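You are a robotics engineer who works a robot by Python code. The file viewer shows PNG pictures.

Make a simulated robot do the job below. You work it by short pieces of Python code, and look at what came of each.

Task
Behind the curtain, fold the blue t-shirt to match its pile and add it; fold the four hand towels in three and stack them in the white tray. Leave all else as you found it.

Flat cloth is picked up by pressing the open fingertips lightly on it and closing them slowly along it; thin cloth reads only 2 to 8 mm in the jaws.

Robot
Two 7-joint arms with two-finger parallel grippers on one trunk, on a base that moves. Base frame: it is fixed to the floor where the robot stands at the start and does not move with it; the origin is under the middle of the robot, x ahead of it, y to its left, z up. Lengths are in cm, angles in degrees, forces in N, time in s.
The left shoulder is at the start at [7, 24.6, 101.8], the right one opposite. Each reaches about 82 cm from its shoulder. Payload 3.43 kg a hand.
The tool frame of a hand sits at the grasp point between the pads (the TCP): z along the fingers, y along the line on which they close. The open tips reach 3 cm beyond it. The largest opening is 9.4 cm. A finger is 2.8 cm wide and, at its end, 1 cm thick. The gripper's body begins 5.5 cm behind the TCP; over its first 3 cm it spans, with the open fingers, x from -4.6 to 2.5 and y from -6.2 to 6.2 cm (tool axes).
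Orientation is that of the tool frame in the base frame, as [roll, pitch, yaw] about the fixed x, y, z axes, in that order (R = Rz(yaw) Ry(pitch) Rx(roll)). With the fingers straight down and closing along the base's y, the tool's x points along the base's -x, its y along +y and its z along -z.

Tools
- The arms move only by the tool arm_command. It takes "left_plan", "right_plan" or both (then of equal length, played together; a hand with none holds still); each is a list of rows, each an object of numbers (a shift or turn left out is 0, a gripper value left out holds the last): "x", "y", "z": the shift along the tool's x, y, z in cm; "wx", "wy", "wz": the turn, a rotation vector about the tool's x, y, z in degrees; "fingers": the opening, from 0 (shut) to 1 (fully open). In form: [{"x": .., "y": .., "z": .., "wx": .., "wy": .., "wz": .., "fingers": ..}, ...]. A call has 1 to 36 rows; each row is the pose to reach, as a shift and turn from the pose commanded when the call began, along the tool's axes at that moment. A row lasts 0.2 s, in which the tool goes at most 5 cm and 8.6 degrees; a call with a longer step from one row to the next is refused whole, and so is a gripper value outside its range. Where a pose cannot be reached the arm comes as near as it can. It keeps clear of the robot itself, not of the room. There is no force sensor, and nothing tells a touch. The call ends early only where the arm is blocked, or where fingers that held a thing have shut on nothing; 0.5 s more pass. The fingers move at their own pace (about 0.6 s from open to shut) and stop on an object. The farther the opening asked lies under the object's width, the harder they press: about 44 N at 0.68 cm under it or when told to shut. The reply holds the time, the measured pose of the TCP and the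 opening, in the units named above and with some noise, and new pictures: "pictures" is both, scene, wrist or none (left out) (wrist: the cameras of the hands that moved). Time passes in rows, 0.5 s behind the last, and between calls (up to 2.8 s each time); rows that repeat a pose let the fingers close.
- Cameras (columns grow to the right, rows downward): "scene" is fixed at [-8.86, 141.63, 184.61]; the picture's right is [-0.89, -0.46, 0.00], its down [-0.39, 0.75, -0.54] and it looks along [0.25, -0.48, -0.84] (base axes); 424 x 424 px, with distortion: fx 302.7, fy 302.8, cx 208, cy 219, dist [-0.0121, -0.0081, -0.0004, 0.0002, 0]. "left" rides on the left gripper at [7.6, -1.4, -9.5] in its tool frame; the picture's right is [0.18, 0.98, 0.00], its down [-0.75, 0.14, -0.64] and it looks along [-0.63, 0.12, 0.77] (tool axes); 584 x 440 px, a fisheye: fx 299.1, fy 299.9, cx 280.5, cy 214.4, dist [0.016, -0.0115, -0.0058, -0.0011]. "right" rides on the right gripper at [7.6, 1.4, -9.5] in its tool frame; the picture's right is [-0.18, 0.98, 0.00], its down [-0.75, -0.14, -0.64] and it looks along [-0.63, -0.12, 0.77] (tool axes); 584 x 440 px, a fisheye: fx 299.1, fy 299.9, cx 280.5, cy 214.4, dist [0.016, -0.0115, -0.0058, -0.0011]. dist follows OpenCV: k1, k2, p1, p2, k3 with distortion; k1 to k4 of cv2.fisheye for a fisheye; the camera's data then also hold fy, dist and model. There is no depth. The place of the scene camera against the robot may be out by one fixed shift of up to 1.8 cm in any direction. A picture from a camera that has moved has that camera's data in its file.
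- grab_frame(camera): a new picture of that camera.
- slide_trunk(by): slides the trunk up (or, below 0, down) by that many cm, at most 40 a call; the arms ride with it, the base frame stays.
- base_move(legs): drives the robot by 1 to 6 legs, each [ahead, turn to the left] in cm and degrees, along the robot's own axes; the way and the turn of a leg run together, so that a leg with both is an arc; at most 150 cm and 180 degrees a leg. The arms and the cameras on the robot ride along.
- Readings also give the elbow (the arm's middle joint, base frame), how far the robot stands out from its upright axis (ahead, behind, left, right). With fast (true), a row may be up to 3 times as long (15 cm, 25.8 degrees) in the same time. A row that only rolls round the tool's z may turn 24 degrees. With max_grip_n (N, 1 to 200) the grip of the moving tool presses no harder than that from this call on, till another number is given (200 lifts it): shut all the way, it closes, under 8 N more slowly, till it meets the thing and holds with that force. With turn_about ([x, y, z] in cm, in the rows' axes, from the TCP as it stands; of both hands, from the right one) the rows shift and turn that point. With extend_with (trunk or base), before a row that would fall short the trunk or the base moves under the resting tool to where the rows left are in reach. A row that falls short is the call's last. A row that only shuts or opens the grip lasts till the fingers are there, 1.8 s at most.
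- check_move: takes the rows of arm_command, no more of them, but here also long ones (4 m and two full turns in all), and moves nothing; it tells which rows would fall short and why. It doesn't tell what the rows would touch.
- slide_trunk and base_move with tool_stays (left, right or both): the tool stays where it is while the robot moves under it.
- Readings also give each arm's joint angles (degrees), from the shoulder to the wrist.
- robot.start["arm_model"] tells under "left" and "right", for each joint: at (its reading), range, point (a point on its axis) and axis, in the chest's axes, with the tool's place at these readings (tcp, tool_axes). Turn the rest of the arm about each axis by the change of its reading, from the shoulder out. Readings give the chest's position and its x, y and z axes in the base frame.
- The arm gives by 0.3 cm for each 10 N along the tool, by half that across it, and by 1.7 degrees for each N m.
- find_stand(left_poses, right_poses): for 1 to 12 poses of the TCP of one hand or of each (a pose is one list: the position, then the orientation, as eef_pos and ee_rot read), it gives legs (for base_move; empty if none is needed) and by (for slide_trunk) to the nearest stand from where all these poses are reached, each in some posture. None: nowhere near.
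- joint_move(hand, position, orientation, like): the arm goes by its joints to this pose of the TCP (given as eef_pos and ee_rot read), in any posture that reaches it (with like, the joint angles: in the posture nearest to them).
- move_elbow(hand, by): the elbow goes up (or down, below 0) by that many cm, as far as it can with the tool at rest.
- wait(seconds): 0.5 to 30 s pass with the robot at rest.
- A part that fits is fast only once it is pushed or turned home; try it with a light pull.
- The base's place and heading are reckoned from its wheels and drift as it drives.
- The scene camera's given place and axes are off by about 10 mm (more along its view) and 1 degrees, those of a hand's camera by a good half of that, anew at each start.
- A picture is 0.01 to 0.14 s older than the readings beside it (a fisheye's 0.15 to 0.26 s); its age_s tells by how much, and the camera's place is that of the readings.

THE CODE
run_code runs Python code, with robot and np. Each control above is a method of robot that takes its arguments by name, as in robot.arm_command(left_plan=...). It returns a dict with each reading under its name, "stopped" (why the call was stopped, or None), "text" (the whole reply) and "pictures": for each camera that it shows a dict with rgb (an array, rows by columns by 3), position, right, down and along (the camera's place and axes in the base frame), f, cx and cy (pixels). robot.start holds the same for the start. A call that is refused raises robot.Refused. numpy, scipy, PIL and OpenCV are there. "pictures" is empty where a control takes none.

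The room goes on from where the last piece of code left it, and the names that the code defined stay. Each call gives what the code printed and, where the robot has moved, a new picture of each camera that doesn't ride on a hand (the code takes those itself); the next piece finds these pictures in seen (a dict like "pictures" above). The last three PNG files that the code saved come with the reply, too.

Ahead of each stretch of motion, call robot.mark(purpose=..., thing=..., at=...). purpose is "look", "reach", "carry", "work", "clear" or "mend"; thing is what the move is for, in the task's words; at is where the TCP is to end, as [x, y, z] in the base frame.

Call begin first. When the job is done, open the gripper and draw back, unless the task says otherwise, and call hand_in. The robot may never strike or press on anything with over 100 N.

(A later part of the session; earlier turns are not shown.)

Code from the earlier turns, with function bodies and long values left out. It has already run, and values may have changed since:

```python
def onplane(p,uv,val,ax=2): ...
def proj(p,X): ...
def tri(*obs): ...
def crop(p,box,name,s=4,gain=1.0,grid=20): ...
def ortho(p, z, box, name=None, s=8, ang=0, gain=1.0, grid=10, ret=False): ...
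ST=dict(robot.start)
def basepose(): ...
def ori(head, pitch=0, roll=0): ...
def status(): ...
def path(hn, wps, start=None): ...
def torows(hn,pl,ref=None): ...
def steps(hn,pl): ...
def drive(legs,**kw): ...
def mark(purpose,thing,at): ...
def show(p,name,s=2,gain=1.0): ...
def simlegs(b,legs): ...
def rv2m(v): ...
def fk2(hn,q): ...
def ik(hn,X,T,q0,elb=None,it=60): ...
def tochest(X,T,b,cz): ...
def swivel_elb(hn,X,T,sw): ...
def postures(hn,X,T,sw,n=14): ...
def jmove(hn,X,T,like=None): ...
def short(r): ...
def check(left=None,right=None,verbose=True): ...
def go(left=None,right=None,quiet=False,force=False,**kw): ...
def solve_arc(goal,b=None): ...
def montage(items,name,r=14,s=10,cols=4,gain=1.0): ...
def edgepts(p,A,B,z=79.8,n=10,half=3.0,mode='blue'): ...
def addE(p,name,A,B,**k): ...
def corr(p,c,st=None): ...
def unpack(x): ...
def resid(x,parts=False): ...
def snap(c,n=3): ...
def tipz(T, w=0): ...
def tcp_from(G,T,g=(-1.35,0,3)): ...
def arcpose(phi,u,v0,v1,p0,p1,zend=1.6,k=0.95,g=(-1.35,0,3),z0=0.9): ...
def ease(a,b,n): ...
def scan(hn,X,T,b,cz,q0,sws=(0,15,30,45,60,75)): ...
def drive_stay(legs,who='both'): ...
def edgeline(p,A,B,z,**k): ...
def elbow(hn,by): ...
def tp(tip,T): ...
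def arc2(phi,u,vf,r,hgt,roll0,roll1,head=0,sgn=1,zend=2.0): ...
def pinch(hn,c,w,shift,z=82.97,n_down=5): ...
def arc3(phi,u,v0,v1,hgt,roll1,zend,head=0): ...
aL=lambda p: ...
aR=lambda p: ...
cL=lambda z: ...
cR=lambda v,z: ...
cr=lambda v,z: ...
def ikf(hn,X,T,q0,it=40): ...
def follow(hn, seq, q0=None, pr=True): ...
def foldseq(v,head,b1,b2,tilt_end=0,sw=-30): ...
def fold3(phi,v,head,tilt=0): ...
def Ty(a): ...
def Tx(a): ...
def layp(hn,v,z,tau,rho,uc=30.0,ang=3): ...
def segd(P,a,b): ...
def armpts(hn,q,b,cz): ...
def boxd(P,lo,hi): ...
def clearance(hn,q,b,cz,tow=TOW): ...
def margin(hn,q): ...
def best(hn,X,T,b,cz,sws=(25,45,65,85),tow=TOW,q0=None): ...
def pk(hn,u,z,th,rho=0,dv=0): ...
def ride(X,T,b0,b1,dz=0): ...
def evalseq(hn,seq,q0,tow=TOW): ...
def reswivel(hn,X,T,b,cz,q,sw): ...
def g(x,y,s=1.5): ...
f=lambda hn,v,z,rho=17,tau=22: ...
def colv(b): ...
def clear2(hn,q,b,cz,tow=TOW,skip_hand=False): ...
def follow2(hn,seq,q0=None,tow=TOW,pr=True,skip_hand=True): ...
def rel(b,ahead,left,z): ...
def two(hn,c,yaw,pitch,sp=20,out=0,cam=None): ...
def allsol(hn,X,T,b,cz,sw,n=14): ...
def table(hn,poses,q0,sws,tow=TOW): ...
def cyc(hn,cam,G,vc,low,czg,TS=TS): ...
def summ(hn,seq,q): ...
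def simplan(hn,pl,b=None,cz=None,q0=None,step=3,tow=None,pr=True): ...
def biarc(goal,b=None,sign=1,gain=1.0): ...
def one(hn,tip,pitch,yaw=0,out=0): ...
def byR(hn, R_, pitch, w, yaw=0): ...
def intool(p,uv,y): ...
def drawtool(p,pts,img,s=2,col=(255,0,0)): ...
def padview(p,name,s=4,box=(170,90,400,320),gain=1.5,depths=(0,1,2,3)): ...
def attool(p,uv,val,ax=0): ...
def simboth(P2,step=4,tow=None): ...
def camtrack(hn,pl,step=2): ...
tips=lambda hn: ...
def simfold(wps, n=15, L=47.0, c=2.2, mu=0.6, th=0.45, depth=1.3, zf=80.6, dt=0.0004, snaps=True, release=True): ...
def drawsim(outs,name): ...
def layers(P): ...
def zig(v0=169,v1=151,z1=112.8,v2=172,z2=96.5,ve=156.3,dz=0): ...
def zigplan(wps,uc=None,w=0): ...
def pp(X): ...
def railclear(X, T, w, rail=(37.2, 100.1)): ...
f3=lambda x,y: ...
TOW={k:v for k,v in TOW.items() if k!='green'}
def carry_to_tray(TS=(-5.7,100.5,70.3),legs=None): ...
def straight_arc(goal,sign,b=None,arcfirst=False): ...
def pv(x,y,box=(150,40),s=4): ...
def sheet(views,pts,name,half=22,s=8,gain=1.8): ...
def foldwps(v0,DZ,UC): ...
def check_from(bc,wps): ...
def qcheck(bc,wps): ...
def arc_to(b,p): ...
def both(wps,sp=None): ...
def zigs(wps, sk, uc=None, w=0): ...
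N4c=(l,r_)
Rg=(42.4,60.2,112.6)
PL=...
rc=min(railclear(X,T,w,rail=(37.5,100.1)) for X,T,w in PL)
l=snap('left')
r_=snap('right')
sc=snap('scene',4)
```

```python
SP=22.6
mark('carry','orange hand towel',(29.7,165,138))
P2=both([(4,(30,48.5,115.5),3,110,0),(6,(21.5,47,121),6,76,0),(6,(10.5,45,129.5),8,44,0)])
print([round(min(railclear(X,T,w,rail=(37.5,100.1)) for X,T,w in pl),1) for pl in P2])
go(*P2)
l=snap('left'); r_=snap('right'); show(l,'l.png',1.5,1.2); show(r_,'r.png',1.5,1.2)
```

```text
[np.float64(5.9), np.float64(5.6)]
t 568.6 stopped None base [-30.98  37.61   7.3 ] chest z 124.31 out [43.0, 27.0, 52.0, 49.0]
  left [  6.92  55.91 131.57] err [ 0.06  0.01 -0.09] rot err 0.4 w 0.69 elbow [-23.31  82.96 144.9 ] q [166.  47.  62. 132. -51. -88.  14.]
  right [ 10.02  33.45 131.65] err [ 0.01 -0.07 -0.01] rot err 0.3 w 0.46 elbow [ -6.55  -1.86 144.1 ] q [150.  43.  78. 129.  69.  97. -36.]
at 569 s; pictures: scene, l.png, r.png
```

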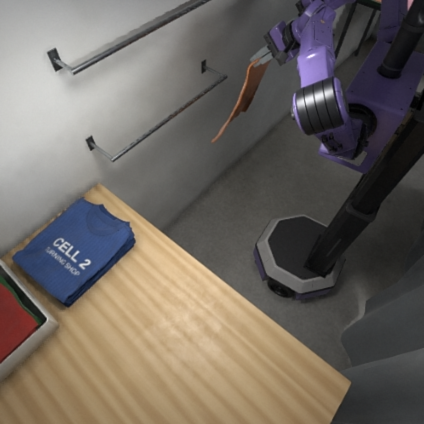

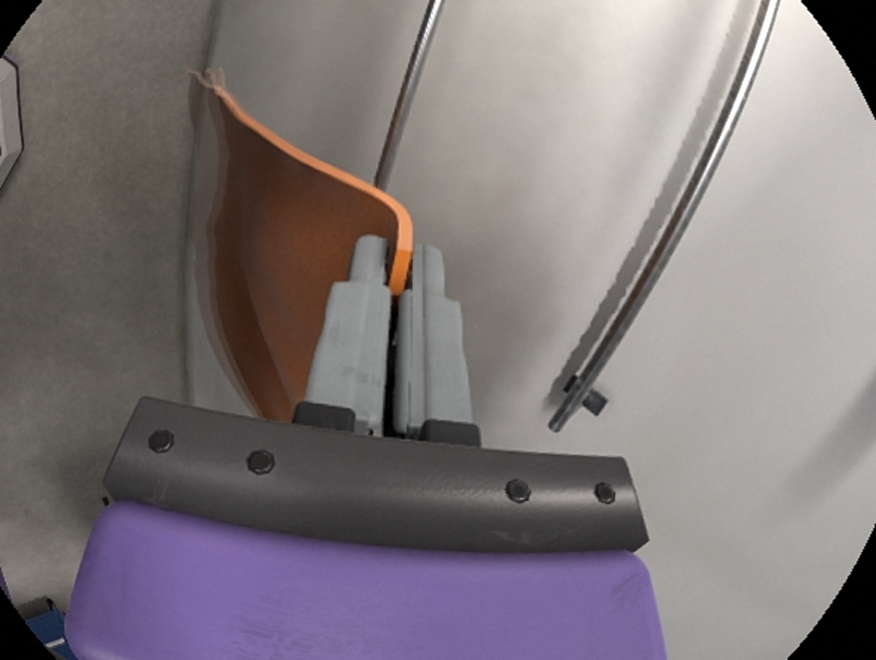

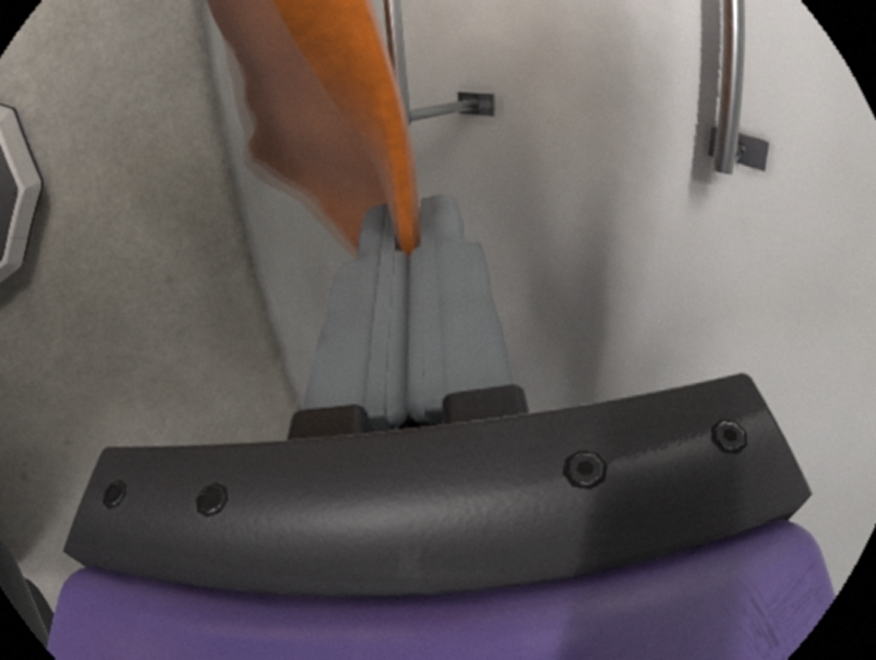

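```python
TOW.clear()
TS=(-3.5,99.3,71.0)
lg=straight_arc(TS,1,arcfirst=True)
legs,c_,cv_=carry_to_tray(TS=TS,legs=lg); print(c_,cv_)
```

```text
t 574.0 stopped None base [-30.98  37.61   7.3 ] chest z 124.32 out [62.0, 27.0, 50.0, 46.0]
  left [ 22.26  60.34 138.47] err [ 0.06 -0.01 -0.06] rot err 0.1 w 0.69 elbow [-15.41  82.16 142.6 ] q [145.  43.  67. 114. -92. -87.  18.]
  right [ 28.21  38.49 138.51] err [ 0.05 -0.06 -0.02] rot err 0.3 w 0.43 elbow [ -1.35   2.66 142.6 ] q [138.  34.  72. 105.  45.  70. -33.]
t 575.3 stopped None base [-30.98  37.61   7.3 ] chest z 124.22 out [62.0, 27.0, 50.0, 40.0]
  left [ 22.15  60.43 138.48] err [-0.04  0.08 -0.05] rot err 0.1 w 0.69 elbow [-15.41  82.16 142.5 ] q [145.  43.  67. 114. -92. -87.  18.]
  right [ 28.09  38.57 138.53] err [-0.07  0.02  0.  ] rot err 0.3 w 0.43 elbow [ -9.24   7.37 150.1 ] q [162.  20.  44. 105.  67.  45. -16.]
[[11.8 63.7]
 [57.8  0. ]] 96.8825700909759
{'left': [19, 23, 28, 26, 18, 11, 14, 18, 22, 26, 29], 'right': [14, 13, 14, 18, 24, 24, 20, 17, 13, 10, 7]}
[[28.0, 39.0], [29.0, 52.0], [26.0, 66.0], [21.0, 78.0], [13.0, 89.0], [3.0, 98.0], [7.0, 109.0], [11.0, 120.0], [14.0, 131.0], [18.0, 142.0], [22.0, 153.0]]
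7 96.8825700909759
at 575 s; pictures: scene
```

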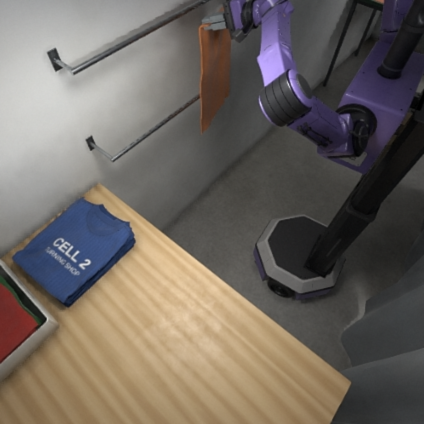

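```python
ok=drive([legs[0]])
b1=basepose(); a=arc_to(b1,TS); sl=simlegs(b1,[a]); print(a,sl[-1],max(colv(b) for b in sl))
if ok and 67.5<sl[-1][2]<75 and max(colv(b) for b in sl)<98.0: drive([a])
l=snap('left'); r_=snap('right'); show(r_,'r.png',1.5,1.2)
ortho(r_,88.9,(10,60,135,190),'a.png',10,gain=1.3,grid=5)
ortho(r_,85.3,(10,60,135,190),'b.png',10,gain=1.3,grid=5)
```

```text
t 581.8 stopped None base [-22.4   44.55  72.8 ] chest z 124.22 out [62.0, 27.0, 50.0, 40.0]
  left [-21.22 102.57 138.49] err [0. 0. 0.] rot err 0.0 w 0.66 elbow [-56.71  77.33 142.5 ] q [145.  43.  67. 114. -92. -87.  18.]
  right [  1.13  98.87 138.54] err [0. 0. 0.] rot err 0.0 w 0.43 elbow [ 13.84  51.87 150.1 ] q [162.  20.  44. 105.  67.  45. -16.]
(np.float64(57.928658335231624), np.float64(-3.6909589747871223)) [-3.5  99.3  69.11] 97.26036495468043
t 585.6 stopped None base [-4.   98.98 70.5 ] chest z 124.22 out [62.0, 27.0, 50.0, 40.0]
  left [ -0.17 156.84 138.46] err [0. 0. 0.] rot err 0.0 w 0.66 elbow [-36.78 133.01 142.5 ] q [145.  43.  67. 114. -92. -87.  18.]
  right [ 22.03 152.19 138.47] err [0. 0. 0.] rot err 0.0 w 0.43 elbow [ 32.71 104.63 150.1 ] q [162.  20.  44. 105.  67.  45. -16.]
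at 586 s; pictures: scene, r.png, a.png, b.png
```

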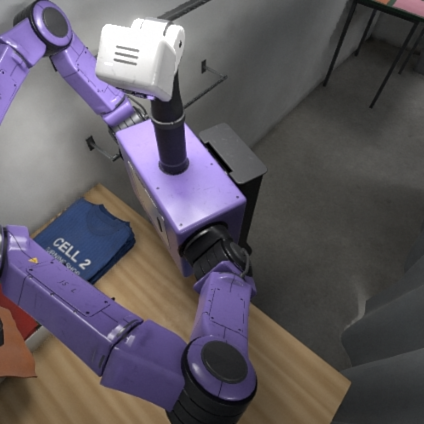

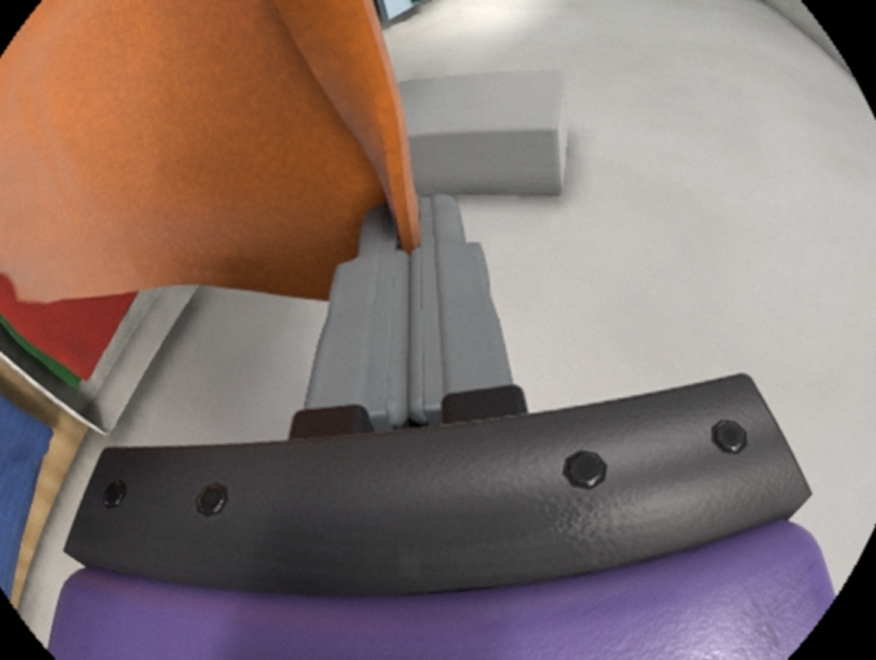

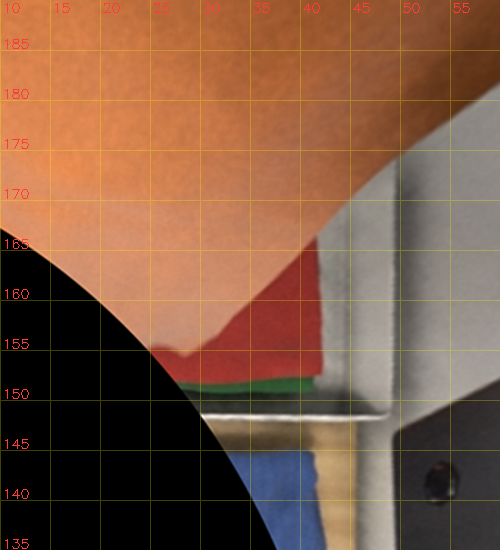

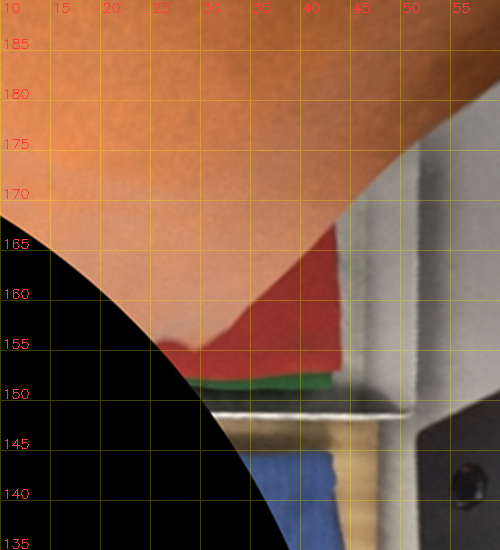

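```python
UC=29.8
mark('carry','orange hand towel',(UC,167.6,133))
P2=zigs([(9,164.3,137.8,60,0),(5,167.6,133.0,54,0)],0.5); go(*P2)
l=snap('left',1)
```

```text
t 589.2 stopped None base [-4.   98.96 70.5 ] chest z 124.24 out [81.0, 27.0, 31.0, 41.0]
  left [ 18.46 165.05 135.12] err [-0.04 -0.12  0.11] rot err 0.2 w 0.66 elbow [-10.76 134.64 138.9 ] q [123.  -7.  70.  43. -73. -92.   6.]
  right [ 41.07 165.03 134.56] err [-0.03 -0.14  0.05] rot err 0.6 w 0.43 elbow [ 37.91 116.96 138.  ] q [ 123.   23.   61.   46.  109.   54. -106.]
at 589 s; pictures: scene
```

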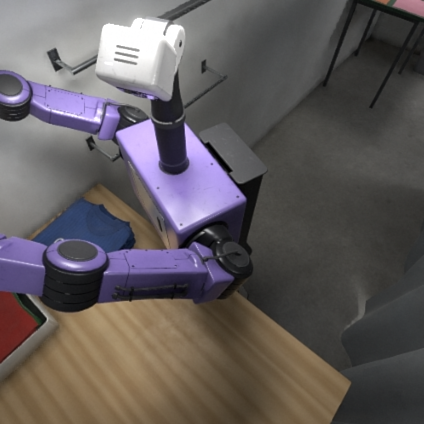

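```python
l=snap('left'); r_=snap('right')
crop(l,(10,20,110,230),'a.png',5,1.2); crop(r_,(0,0,110,190),'b.png',5,1.2)
ortho(l,85.3,(8,52,155,180),'c.png',14,gain=1.2,grid=5)
```

```text
at 590 s; pictures: a.png, b.png, c.png
```

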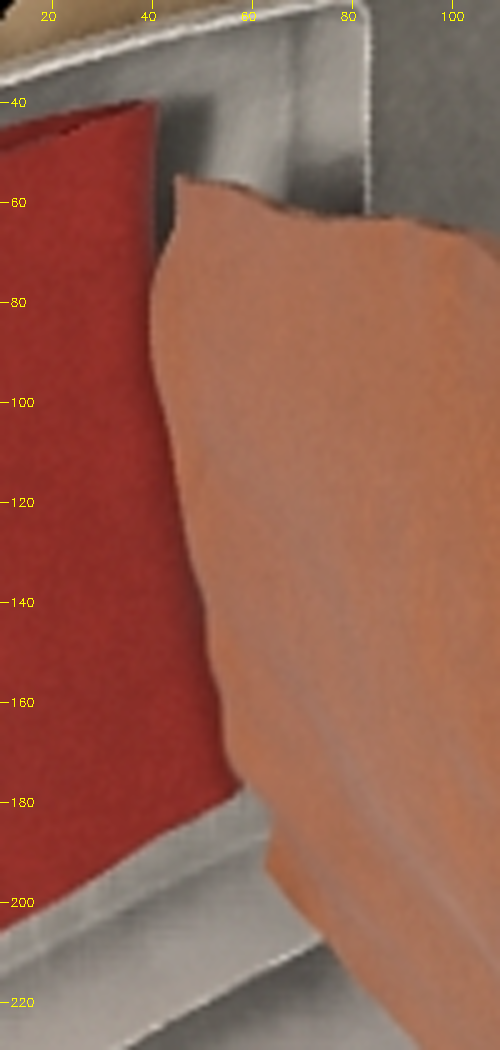

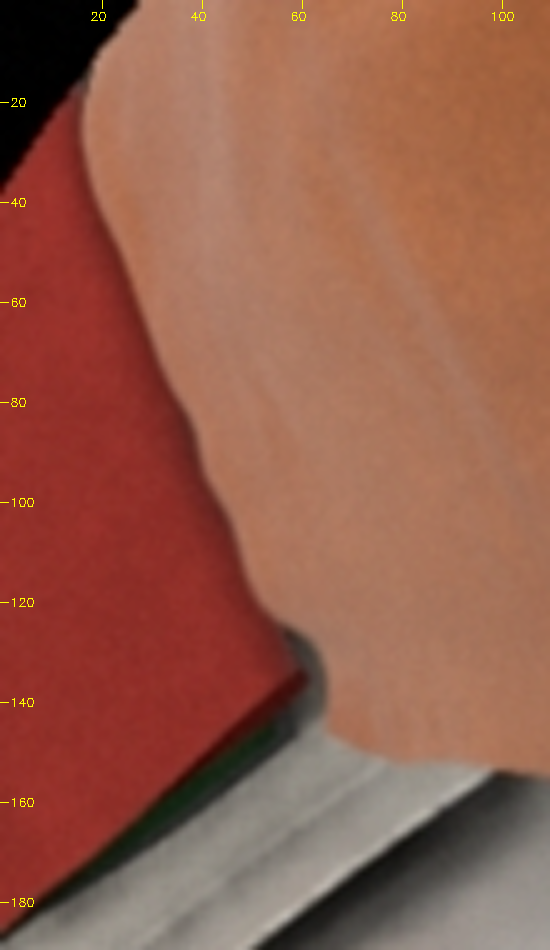

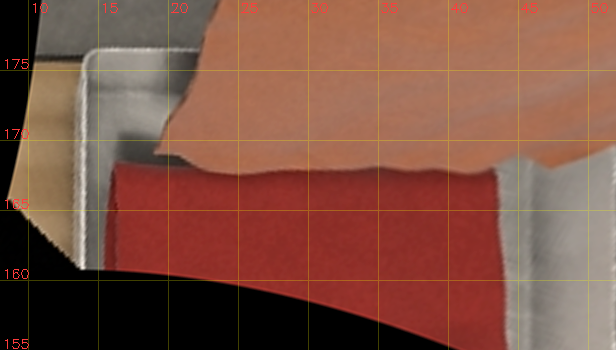

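```python
print('R corner',tri((l,(62.5,192.5)),(r_,(65,146))),'bulge',tri((l,(54.5,169)),(r_,(51,119))))
print('L bulge',tri((l,(39.5,82)),(r_,(16,28))))
for z in(86,87,88,89): print(z,onplane(l,(44.5,54.5),z)[0].round(1),onplane(l,[(39.5,82),(46,125),(54.5,169)],z).round(1).tolist())
print('red far right corner',tri((l,(57,178)),(r_,(58.5,133))))
```

```text
R corner (array([ 44.73, 167.48,  88.85]), array([0.18, 0.18])) bulge (array([ 39.61, 167.38,  88.07]), array([0.28, 0.28]))
L bulge (array([ 22.65, 167.19,  88.68]), array([0.16, 0.16]))
86 [ 18.8 168.9  86. ] [[23.3, 167.6, 86.0], [31.5, 167.7, 86.0], [40.8, 167.5, 86.0]]
87 [ 18.6 168.6  87. ] [[23.1, 167.4, 87.0], [31.1, 167.5, 87.0], [40.2, 167.3, 87.0]]
88 [ 18.5 168.4  88. ] [[22.8, 167.2, 88.0], [30.7, 167.3, 88.0], [39.6, 167.1, 88.0]]
89 [ 18.3 168.2  89. ] [[22.6, 167.0, 89.0], [30.3, 167.1, 89.0], [39.1, 166.9, 89.0]]
red far right corner (array([ 42.59, 167.74,  86.57]), array([0.3, 0.3]))
at 590 s; pictures: none, as the robot has not moved
```

```python
UC=29.7; DZ=4.6
mark('work','orange hand towel',(UC,150,117.3))
P2=zigs([(3,167.4,131.8,53,0),(4,166.7,125.6+DZ,52,0),(4,161.0,122.3+DZ,43,7),(7,149.9,112.7+DZ,15,15)],1.3); go(*P2)
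l=snap('left'); r_=snap('right'); show(l,'l.png',1.5,1.2)
ortho(l,86,(8,52,145,180),'a.png',14,gain=1.2,grid=5); ortho(r_,86,(8,52,145,180),'b.png',14,gain=1.2,grid=5)
```

```text
t 594.3 stopped None base [-4.   98.96 70.5 ] chest z 124.18 out [66.0, 27.0, 31.0, 47.0]
  left [ 18.41 148.87 120.87] err [ 0.01 -0.09  0.04] rot err 0.2 w 0.63 elbow [-14.56 137.23 138.1 ] q [ 120.    2.   75.   69.  -39. -106.   26.]
  right [ 40.99 149.22 119.59] err [-0.01 -0.07  0.02] rot err 0.4 w 0.43 elbow [ 41.86 110.7  140.1 ] q [ 134.   34.   43.   77.  104.   80. -107.]
at 594 s; pictures: scene, l.png, a.png, b.png
```

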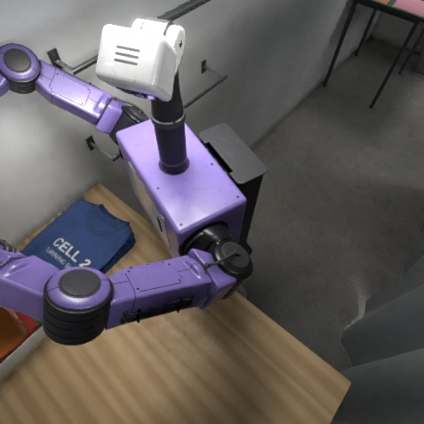

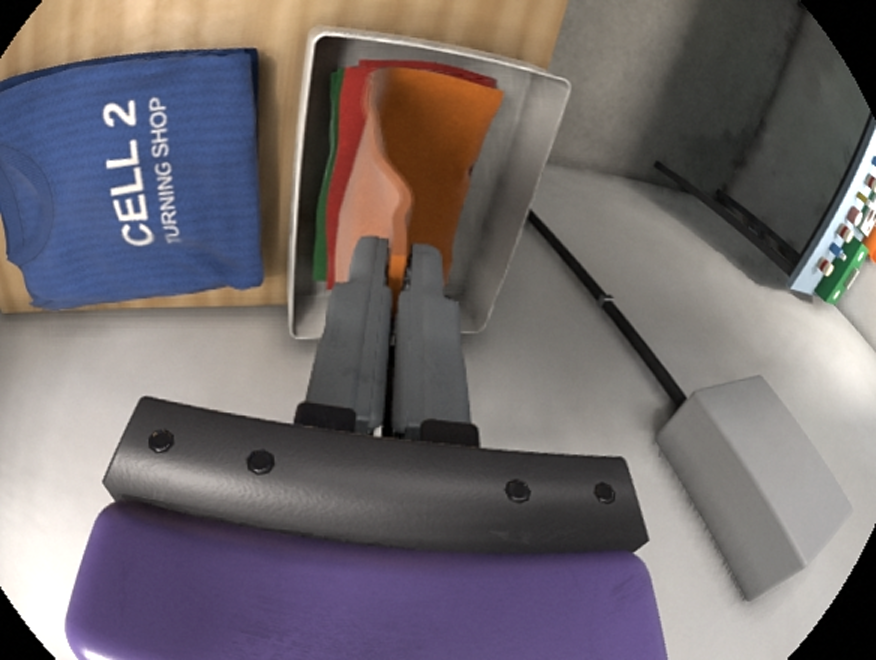

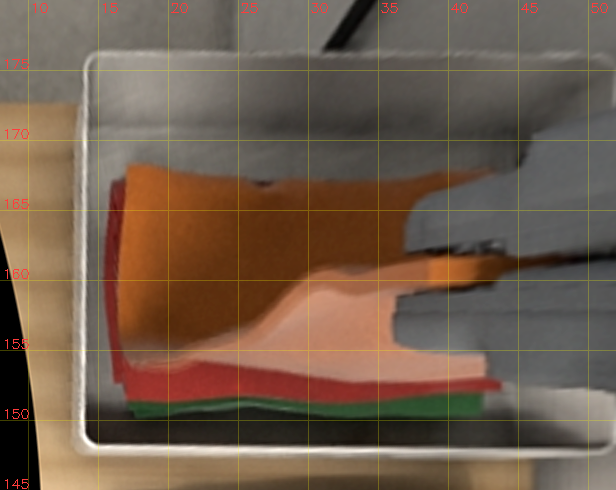

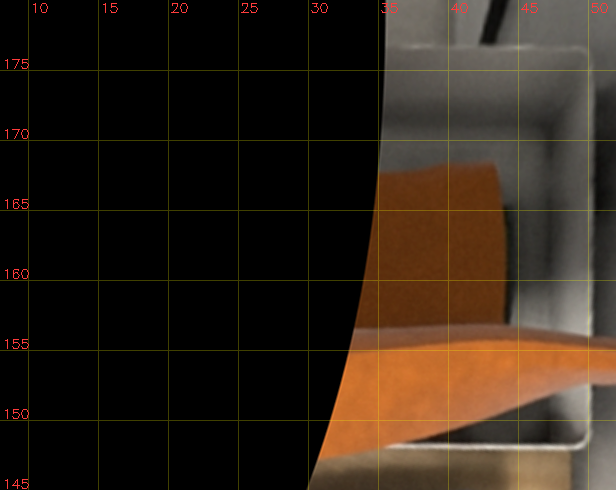

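```python
mark('work','orange hand towel',(UC,170.4,101.5))
P2=zigs([(3,153.5,110.7+DZ,22,3),(9,170.3,96.8+DZ,50,-15)],1.3); go(*P2,quiet=True)
l=snap('left',2); ortho(l,86.7,(8,52,145,180),'c.png',12,gain=1.2,grid=5)
mark('work','orange hand towel',(UC,155.3,89.3))
P2=zigs([(3,168.0,94.6+DZ,45,-5),(8,156.7,91.0,25,40),(3,155.2,89.3,22,50)],1.3); go(*P2)
l=snap('left'); r_=snap('right')
ortho(l,87,(8,52,145,180),'a.png',14,gain=1.2,grid=5); ortho(r_,87,(8,52,145,180),'b.png',14,gain=1.2,grid=5)
```

```text
t 600.9 stopped None base [-4.   98.96 70.5 ] chest z 124.18 out [70.0, 27.0, 31.0, 44.0]
  left [ 18.43 153.51  92.56] err [ 0.03 -0.07  0.06] rot err 0.4 w 0.3 elbow [-11.43 139.62 124.1 ] q [ 93.  -3.  59.  65. -77. -74.  25.]
  right [ 40.91 154.48  91.71] err [-0.09 -0.09  0.05] rot err 0.3 w 0.43 elbow [ 41.61 118.24 126.2 ] q [ 99.  28.  45.  66. 102.  41. -91.]
at 601 s; pictures: scene, c.png, a.png, b.png
```

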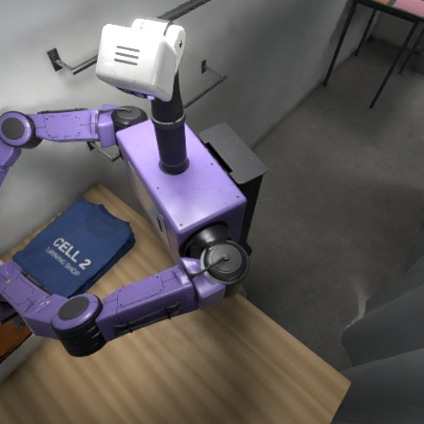

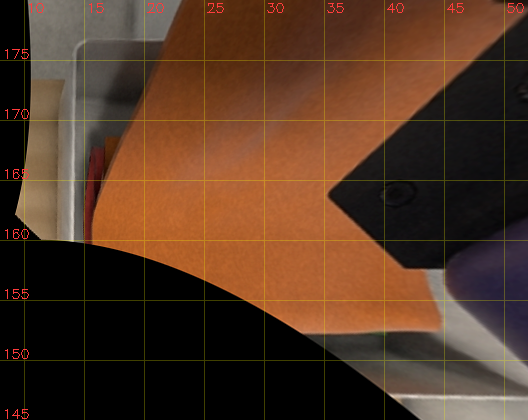

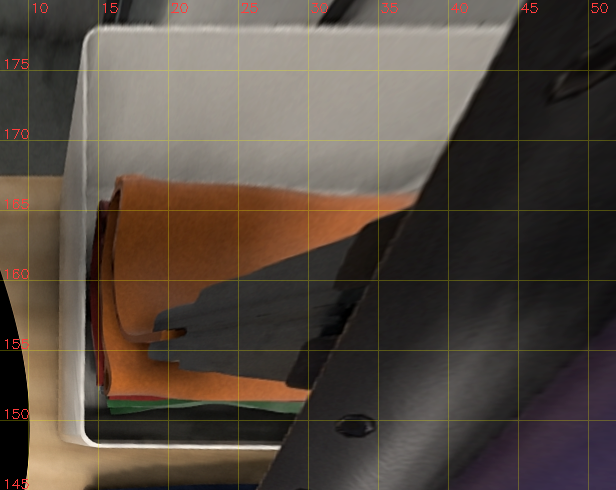

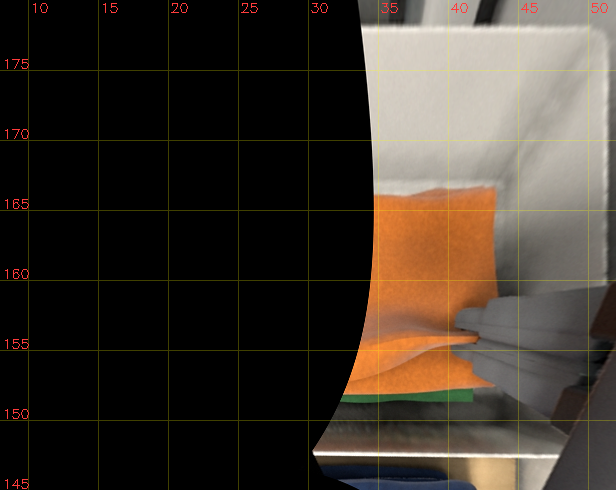

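```python
mark('clear','orange hand towel',(UC,155,111))
PA=zigs([(3,155.2,89.4,21,50,2.1),(3,153.9,90.8,13,50,2.1),(3,153.8,98.5,12,50,2.6),(5,155,111,22,50,5)],1.3)
go(*PA)
l=snap('left'); r_=snap('right'); show(l,'l.png',2,1.2)
ortho(l,87,(8,52,145,180),'a.png',14,gain=1.2,grid=5); ortho(r_,87,(8,52,145,180),'b.png',14,gain=1.2,grid=5)
```

```text
t 604.3 stopped None base [-4.   98.96 70.5 ] chest z 124.21 out [72.0, 27.0, 31.0, 46.0]
  left [ 18.45 153.26 114.27] err [ 0.05 -0.11  0.07] rot err 0.3 w 4.98 elbow [-14.1  138.78 134.6 ] q [113.   2.  72.  70. -55. -97.  24.]
  right [ 40.98 154.31 113.48] err [-0.02 -0.07  0.12] rot err 0.3 w 5.02 elbow [ 41.88 114.09 136.4 ] q [ 123.   32.   47.   72.  103.   66. -101.]
at 604 s; pictures: scene, l.png, a.png, b.png
```

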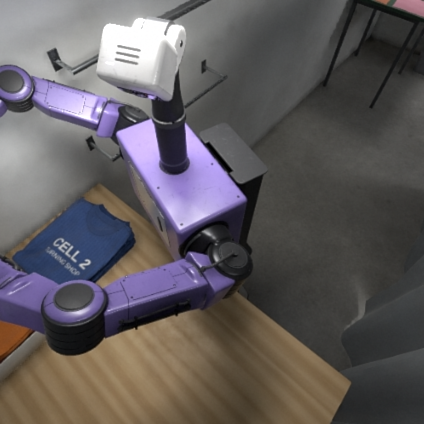

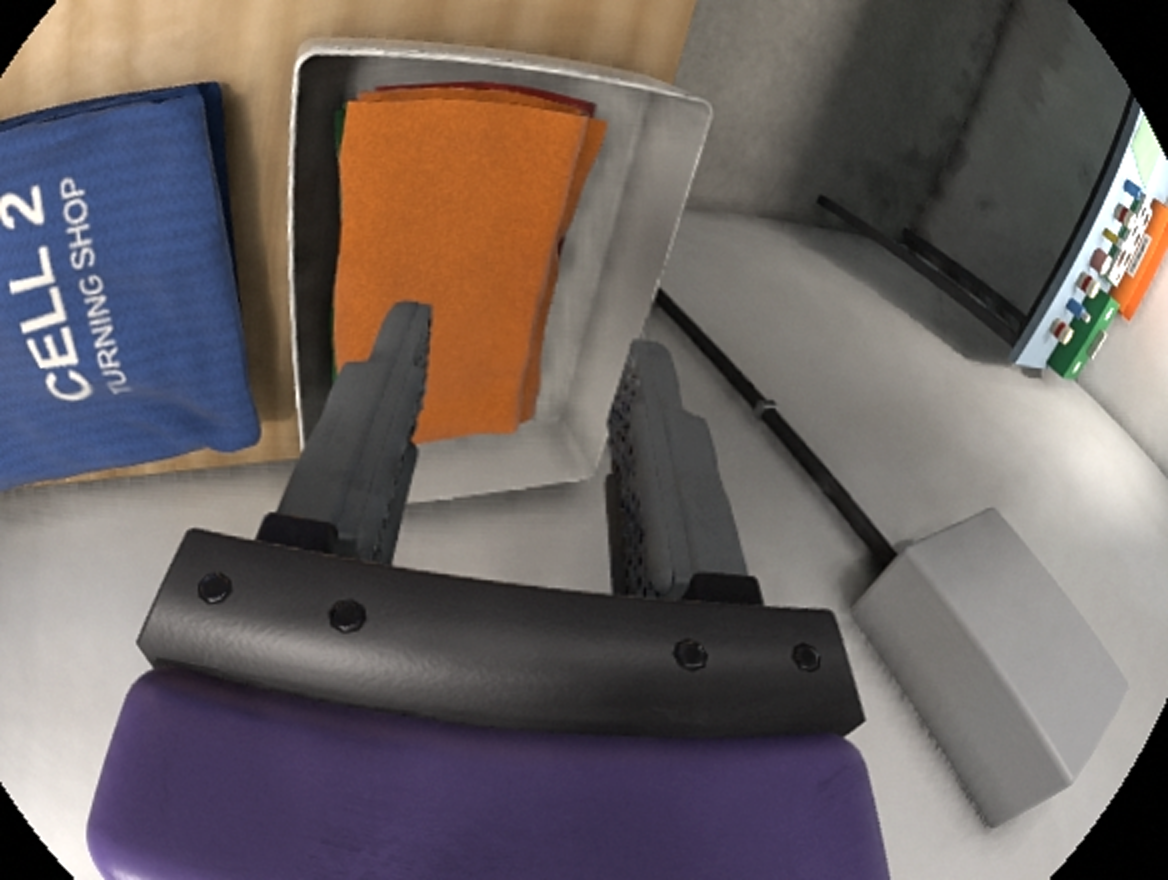

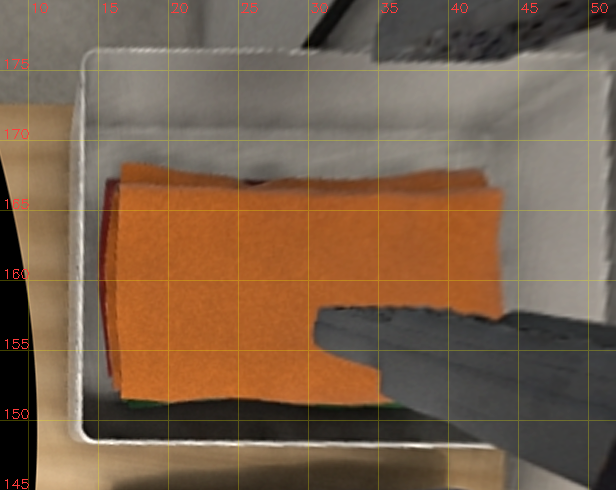

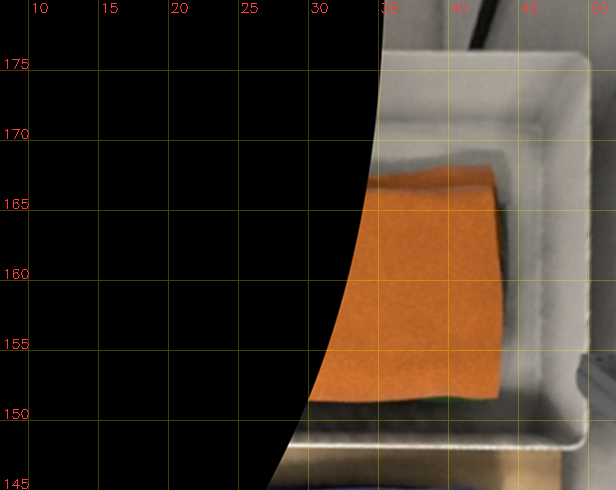

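```python
b0=basepose(); c=rel(b0,48,-2,120)
mark('clear','orange hand towel',c)
P2=both([(8,c,b0[2]+6,24,9.4)],sp=26)
print({hn:simplan(hn,pl,step=4,tow=TOW) for hn,pl in zip(('left','right'),P2)})
go(*P2)
l=snap('left'); r_=snap('right'); show(l,'l.png',2,1.2); show(r_,'r.png',2,1.2)
sc=snap('scene',4); show(sc,'s.png',2,1.1)
```

```text
l [ 10. 151. 116.] hd 70 q [122.  22.  74.  98. -54. -97.  26.] e 0.0 m 45 cl 36.4 wall elb [-25. 139. 138.]
  l [  1. 147. 120.] hd 70 q [ 131.   41.   76.  118.  -49. -102.   22.] e 0.0 m 26 cl 31.6 curtain elb [-34. 137. 139.]
  r [ 34. 148. 115.] hd 70 q [141.  38.  43.  99.  96.  66. -75.] e 0.0 m 29 cl 0.7 rail elb [ 42. 108. 142.]
  r [ 27. 141. 120.] hd 70 q [153.  41.  49. 116.  91.  76. -57.] e 0.0 m 17 cl 0.2 rail elb [ 42. 103. 144.]
{'left': array([ 130.73,   40.6 ,   76.33,  117.69,  -48.95, -101.58,   21.92]), 'right': array([152.7 ,  40.54,  48.98, 116.49,  91.31,  76.22, -56.5 ])}
t 606.5 stopped None base [-4.   98.96 70.5 ] chest z 124.22 out [55.0, 27.0, 48.0, 48.0]
  left [  0.9  145.26 122.71] err [-0.08 -0.13 -0.03] rot err 0.4 w 9.41 elbow [-34.58 136.71 139.2 ] q [ 131.   41.   76.  118.  -49. -101.   22.]
  right [ 26.19 139.22 122.76] err [-0.07 -0.1   0.02] rot err 0.2 w 9.41 elbow [ 40.64 102.81 145.5 ] q [156.  38.  45. 117.  96.  73. -56.]
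at 607 s; pictures: scene, l.png, r.png, s.png
```

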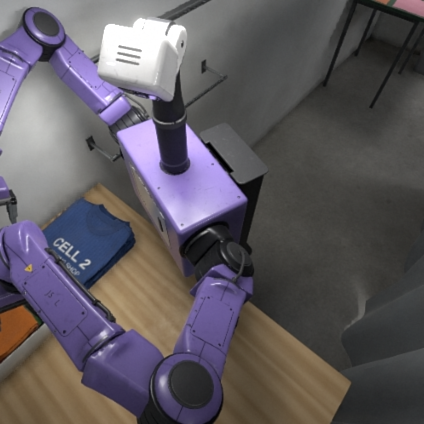

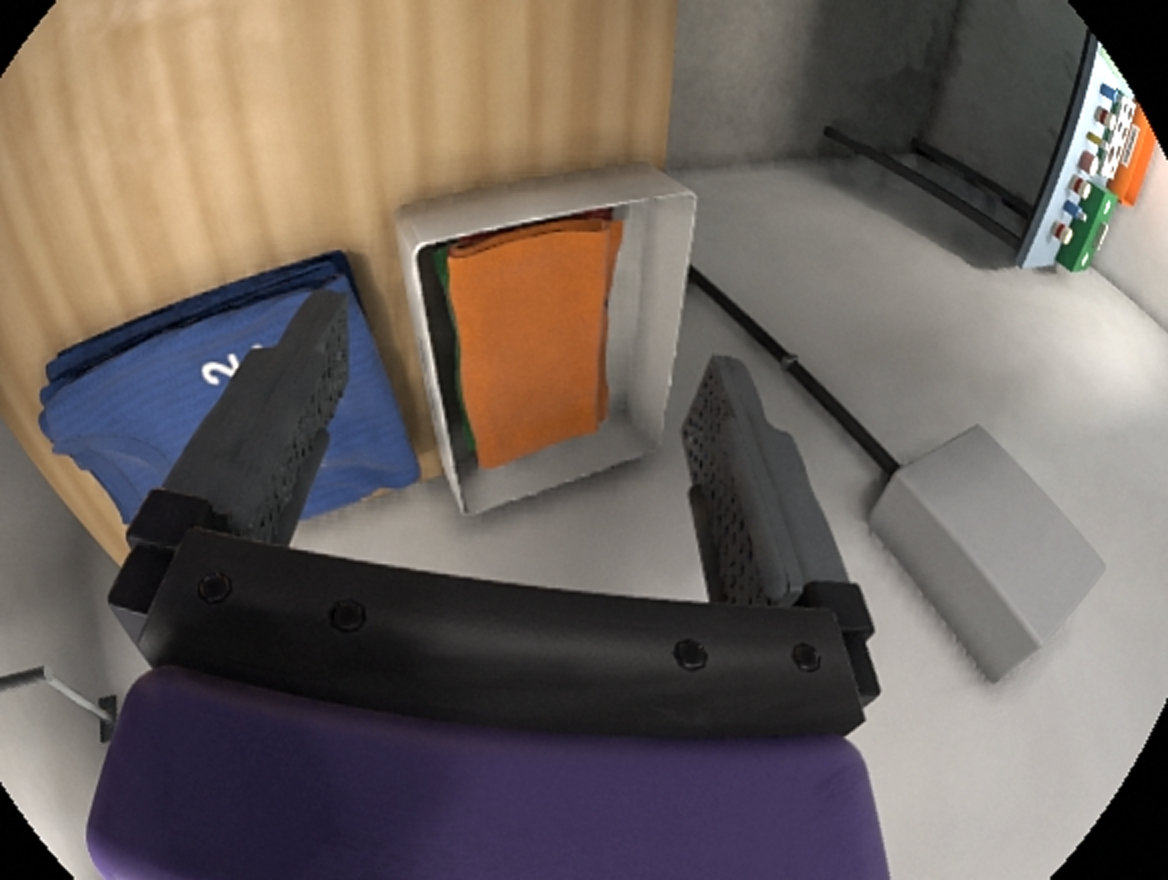

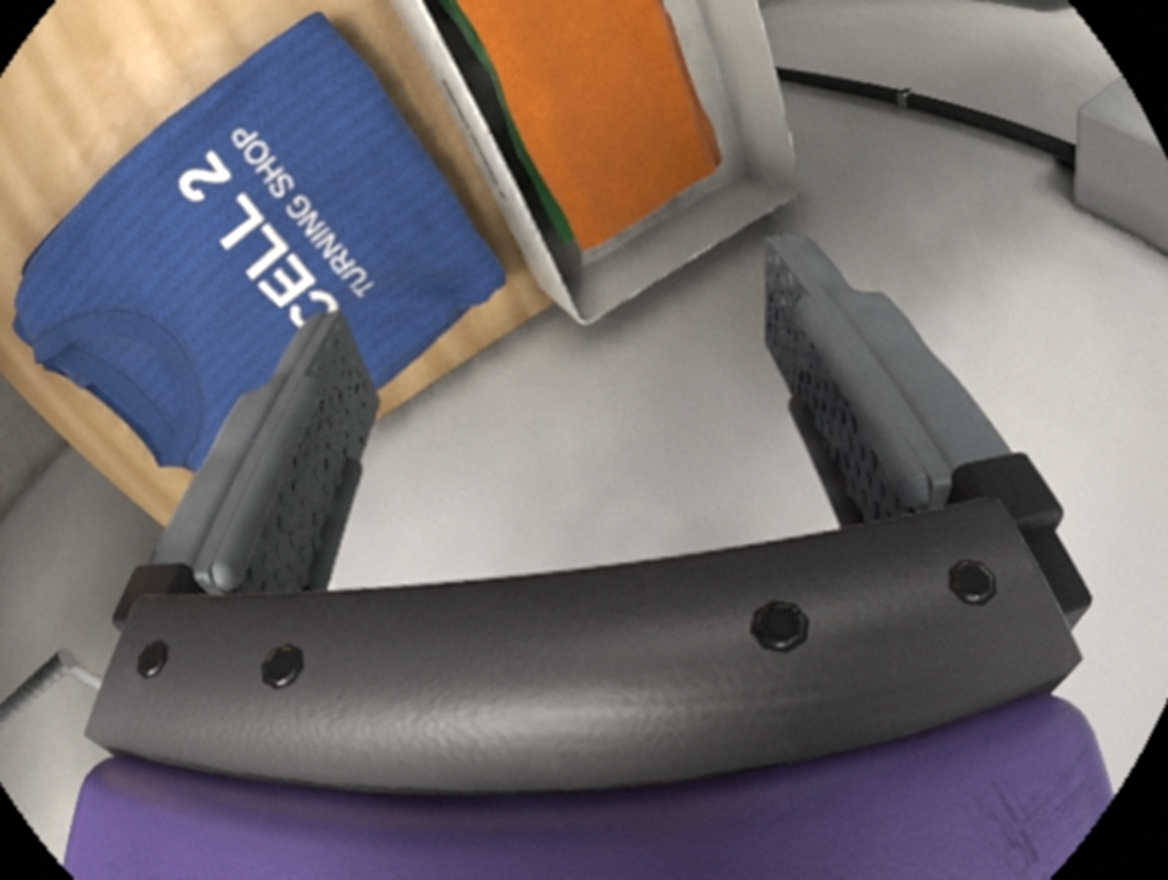

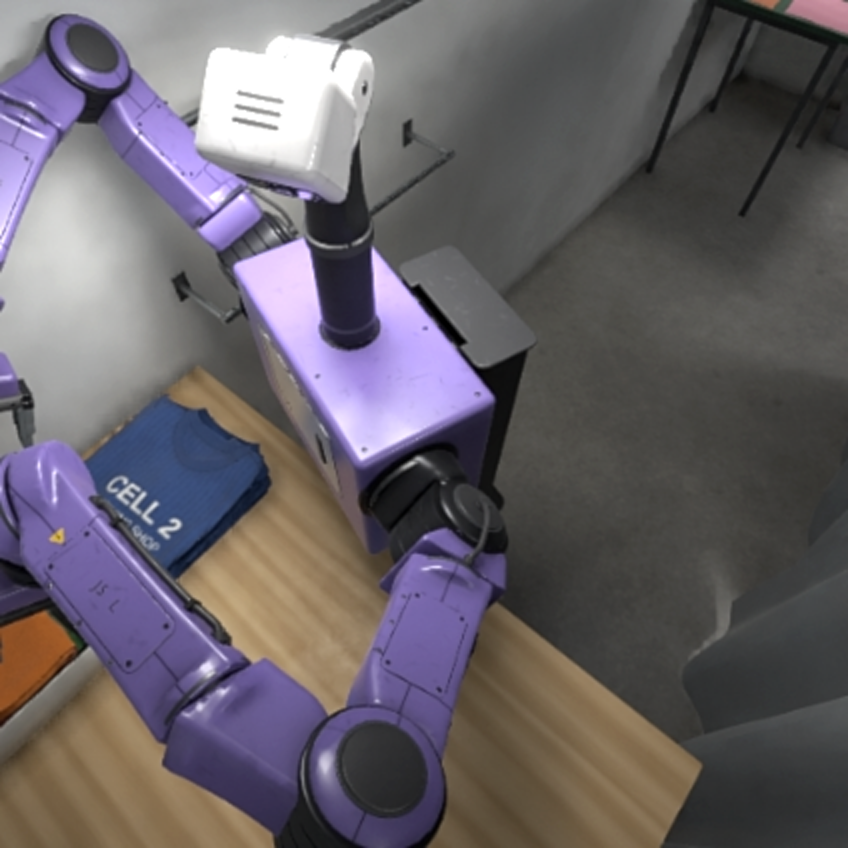

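```python
print({hn:clear2(hn,np.array(ST[hn+'_joint angles']),basepose(),ST['chest position'][2],TOW) for hn in('left','right')})
ortho(r_,86.5,(5,55,105,180),'a.png',10,gain=1.2,grid=5)
```

```text
{'left': (np.float64(31.366930745428846), 'curtain'), 'right': (np.float64(1.261822718458771), 'rail')}
at 607 s; pictures: a.png
```

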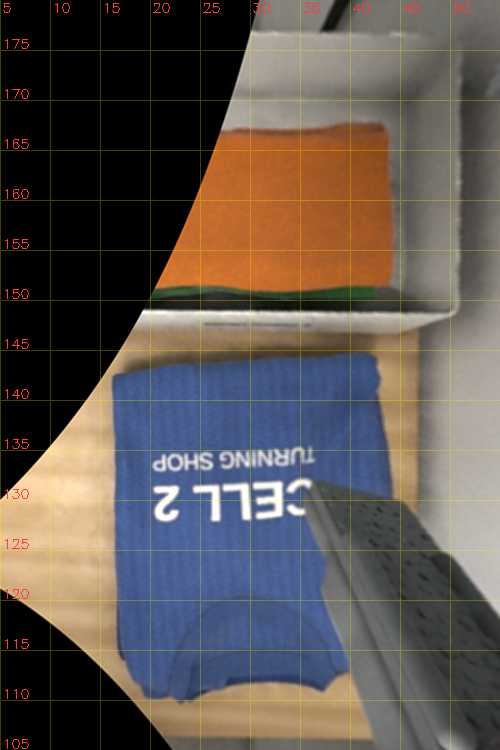

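Request:
hand_in()

```text
Handed in.
```

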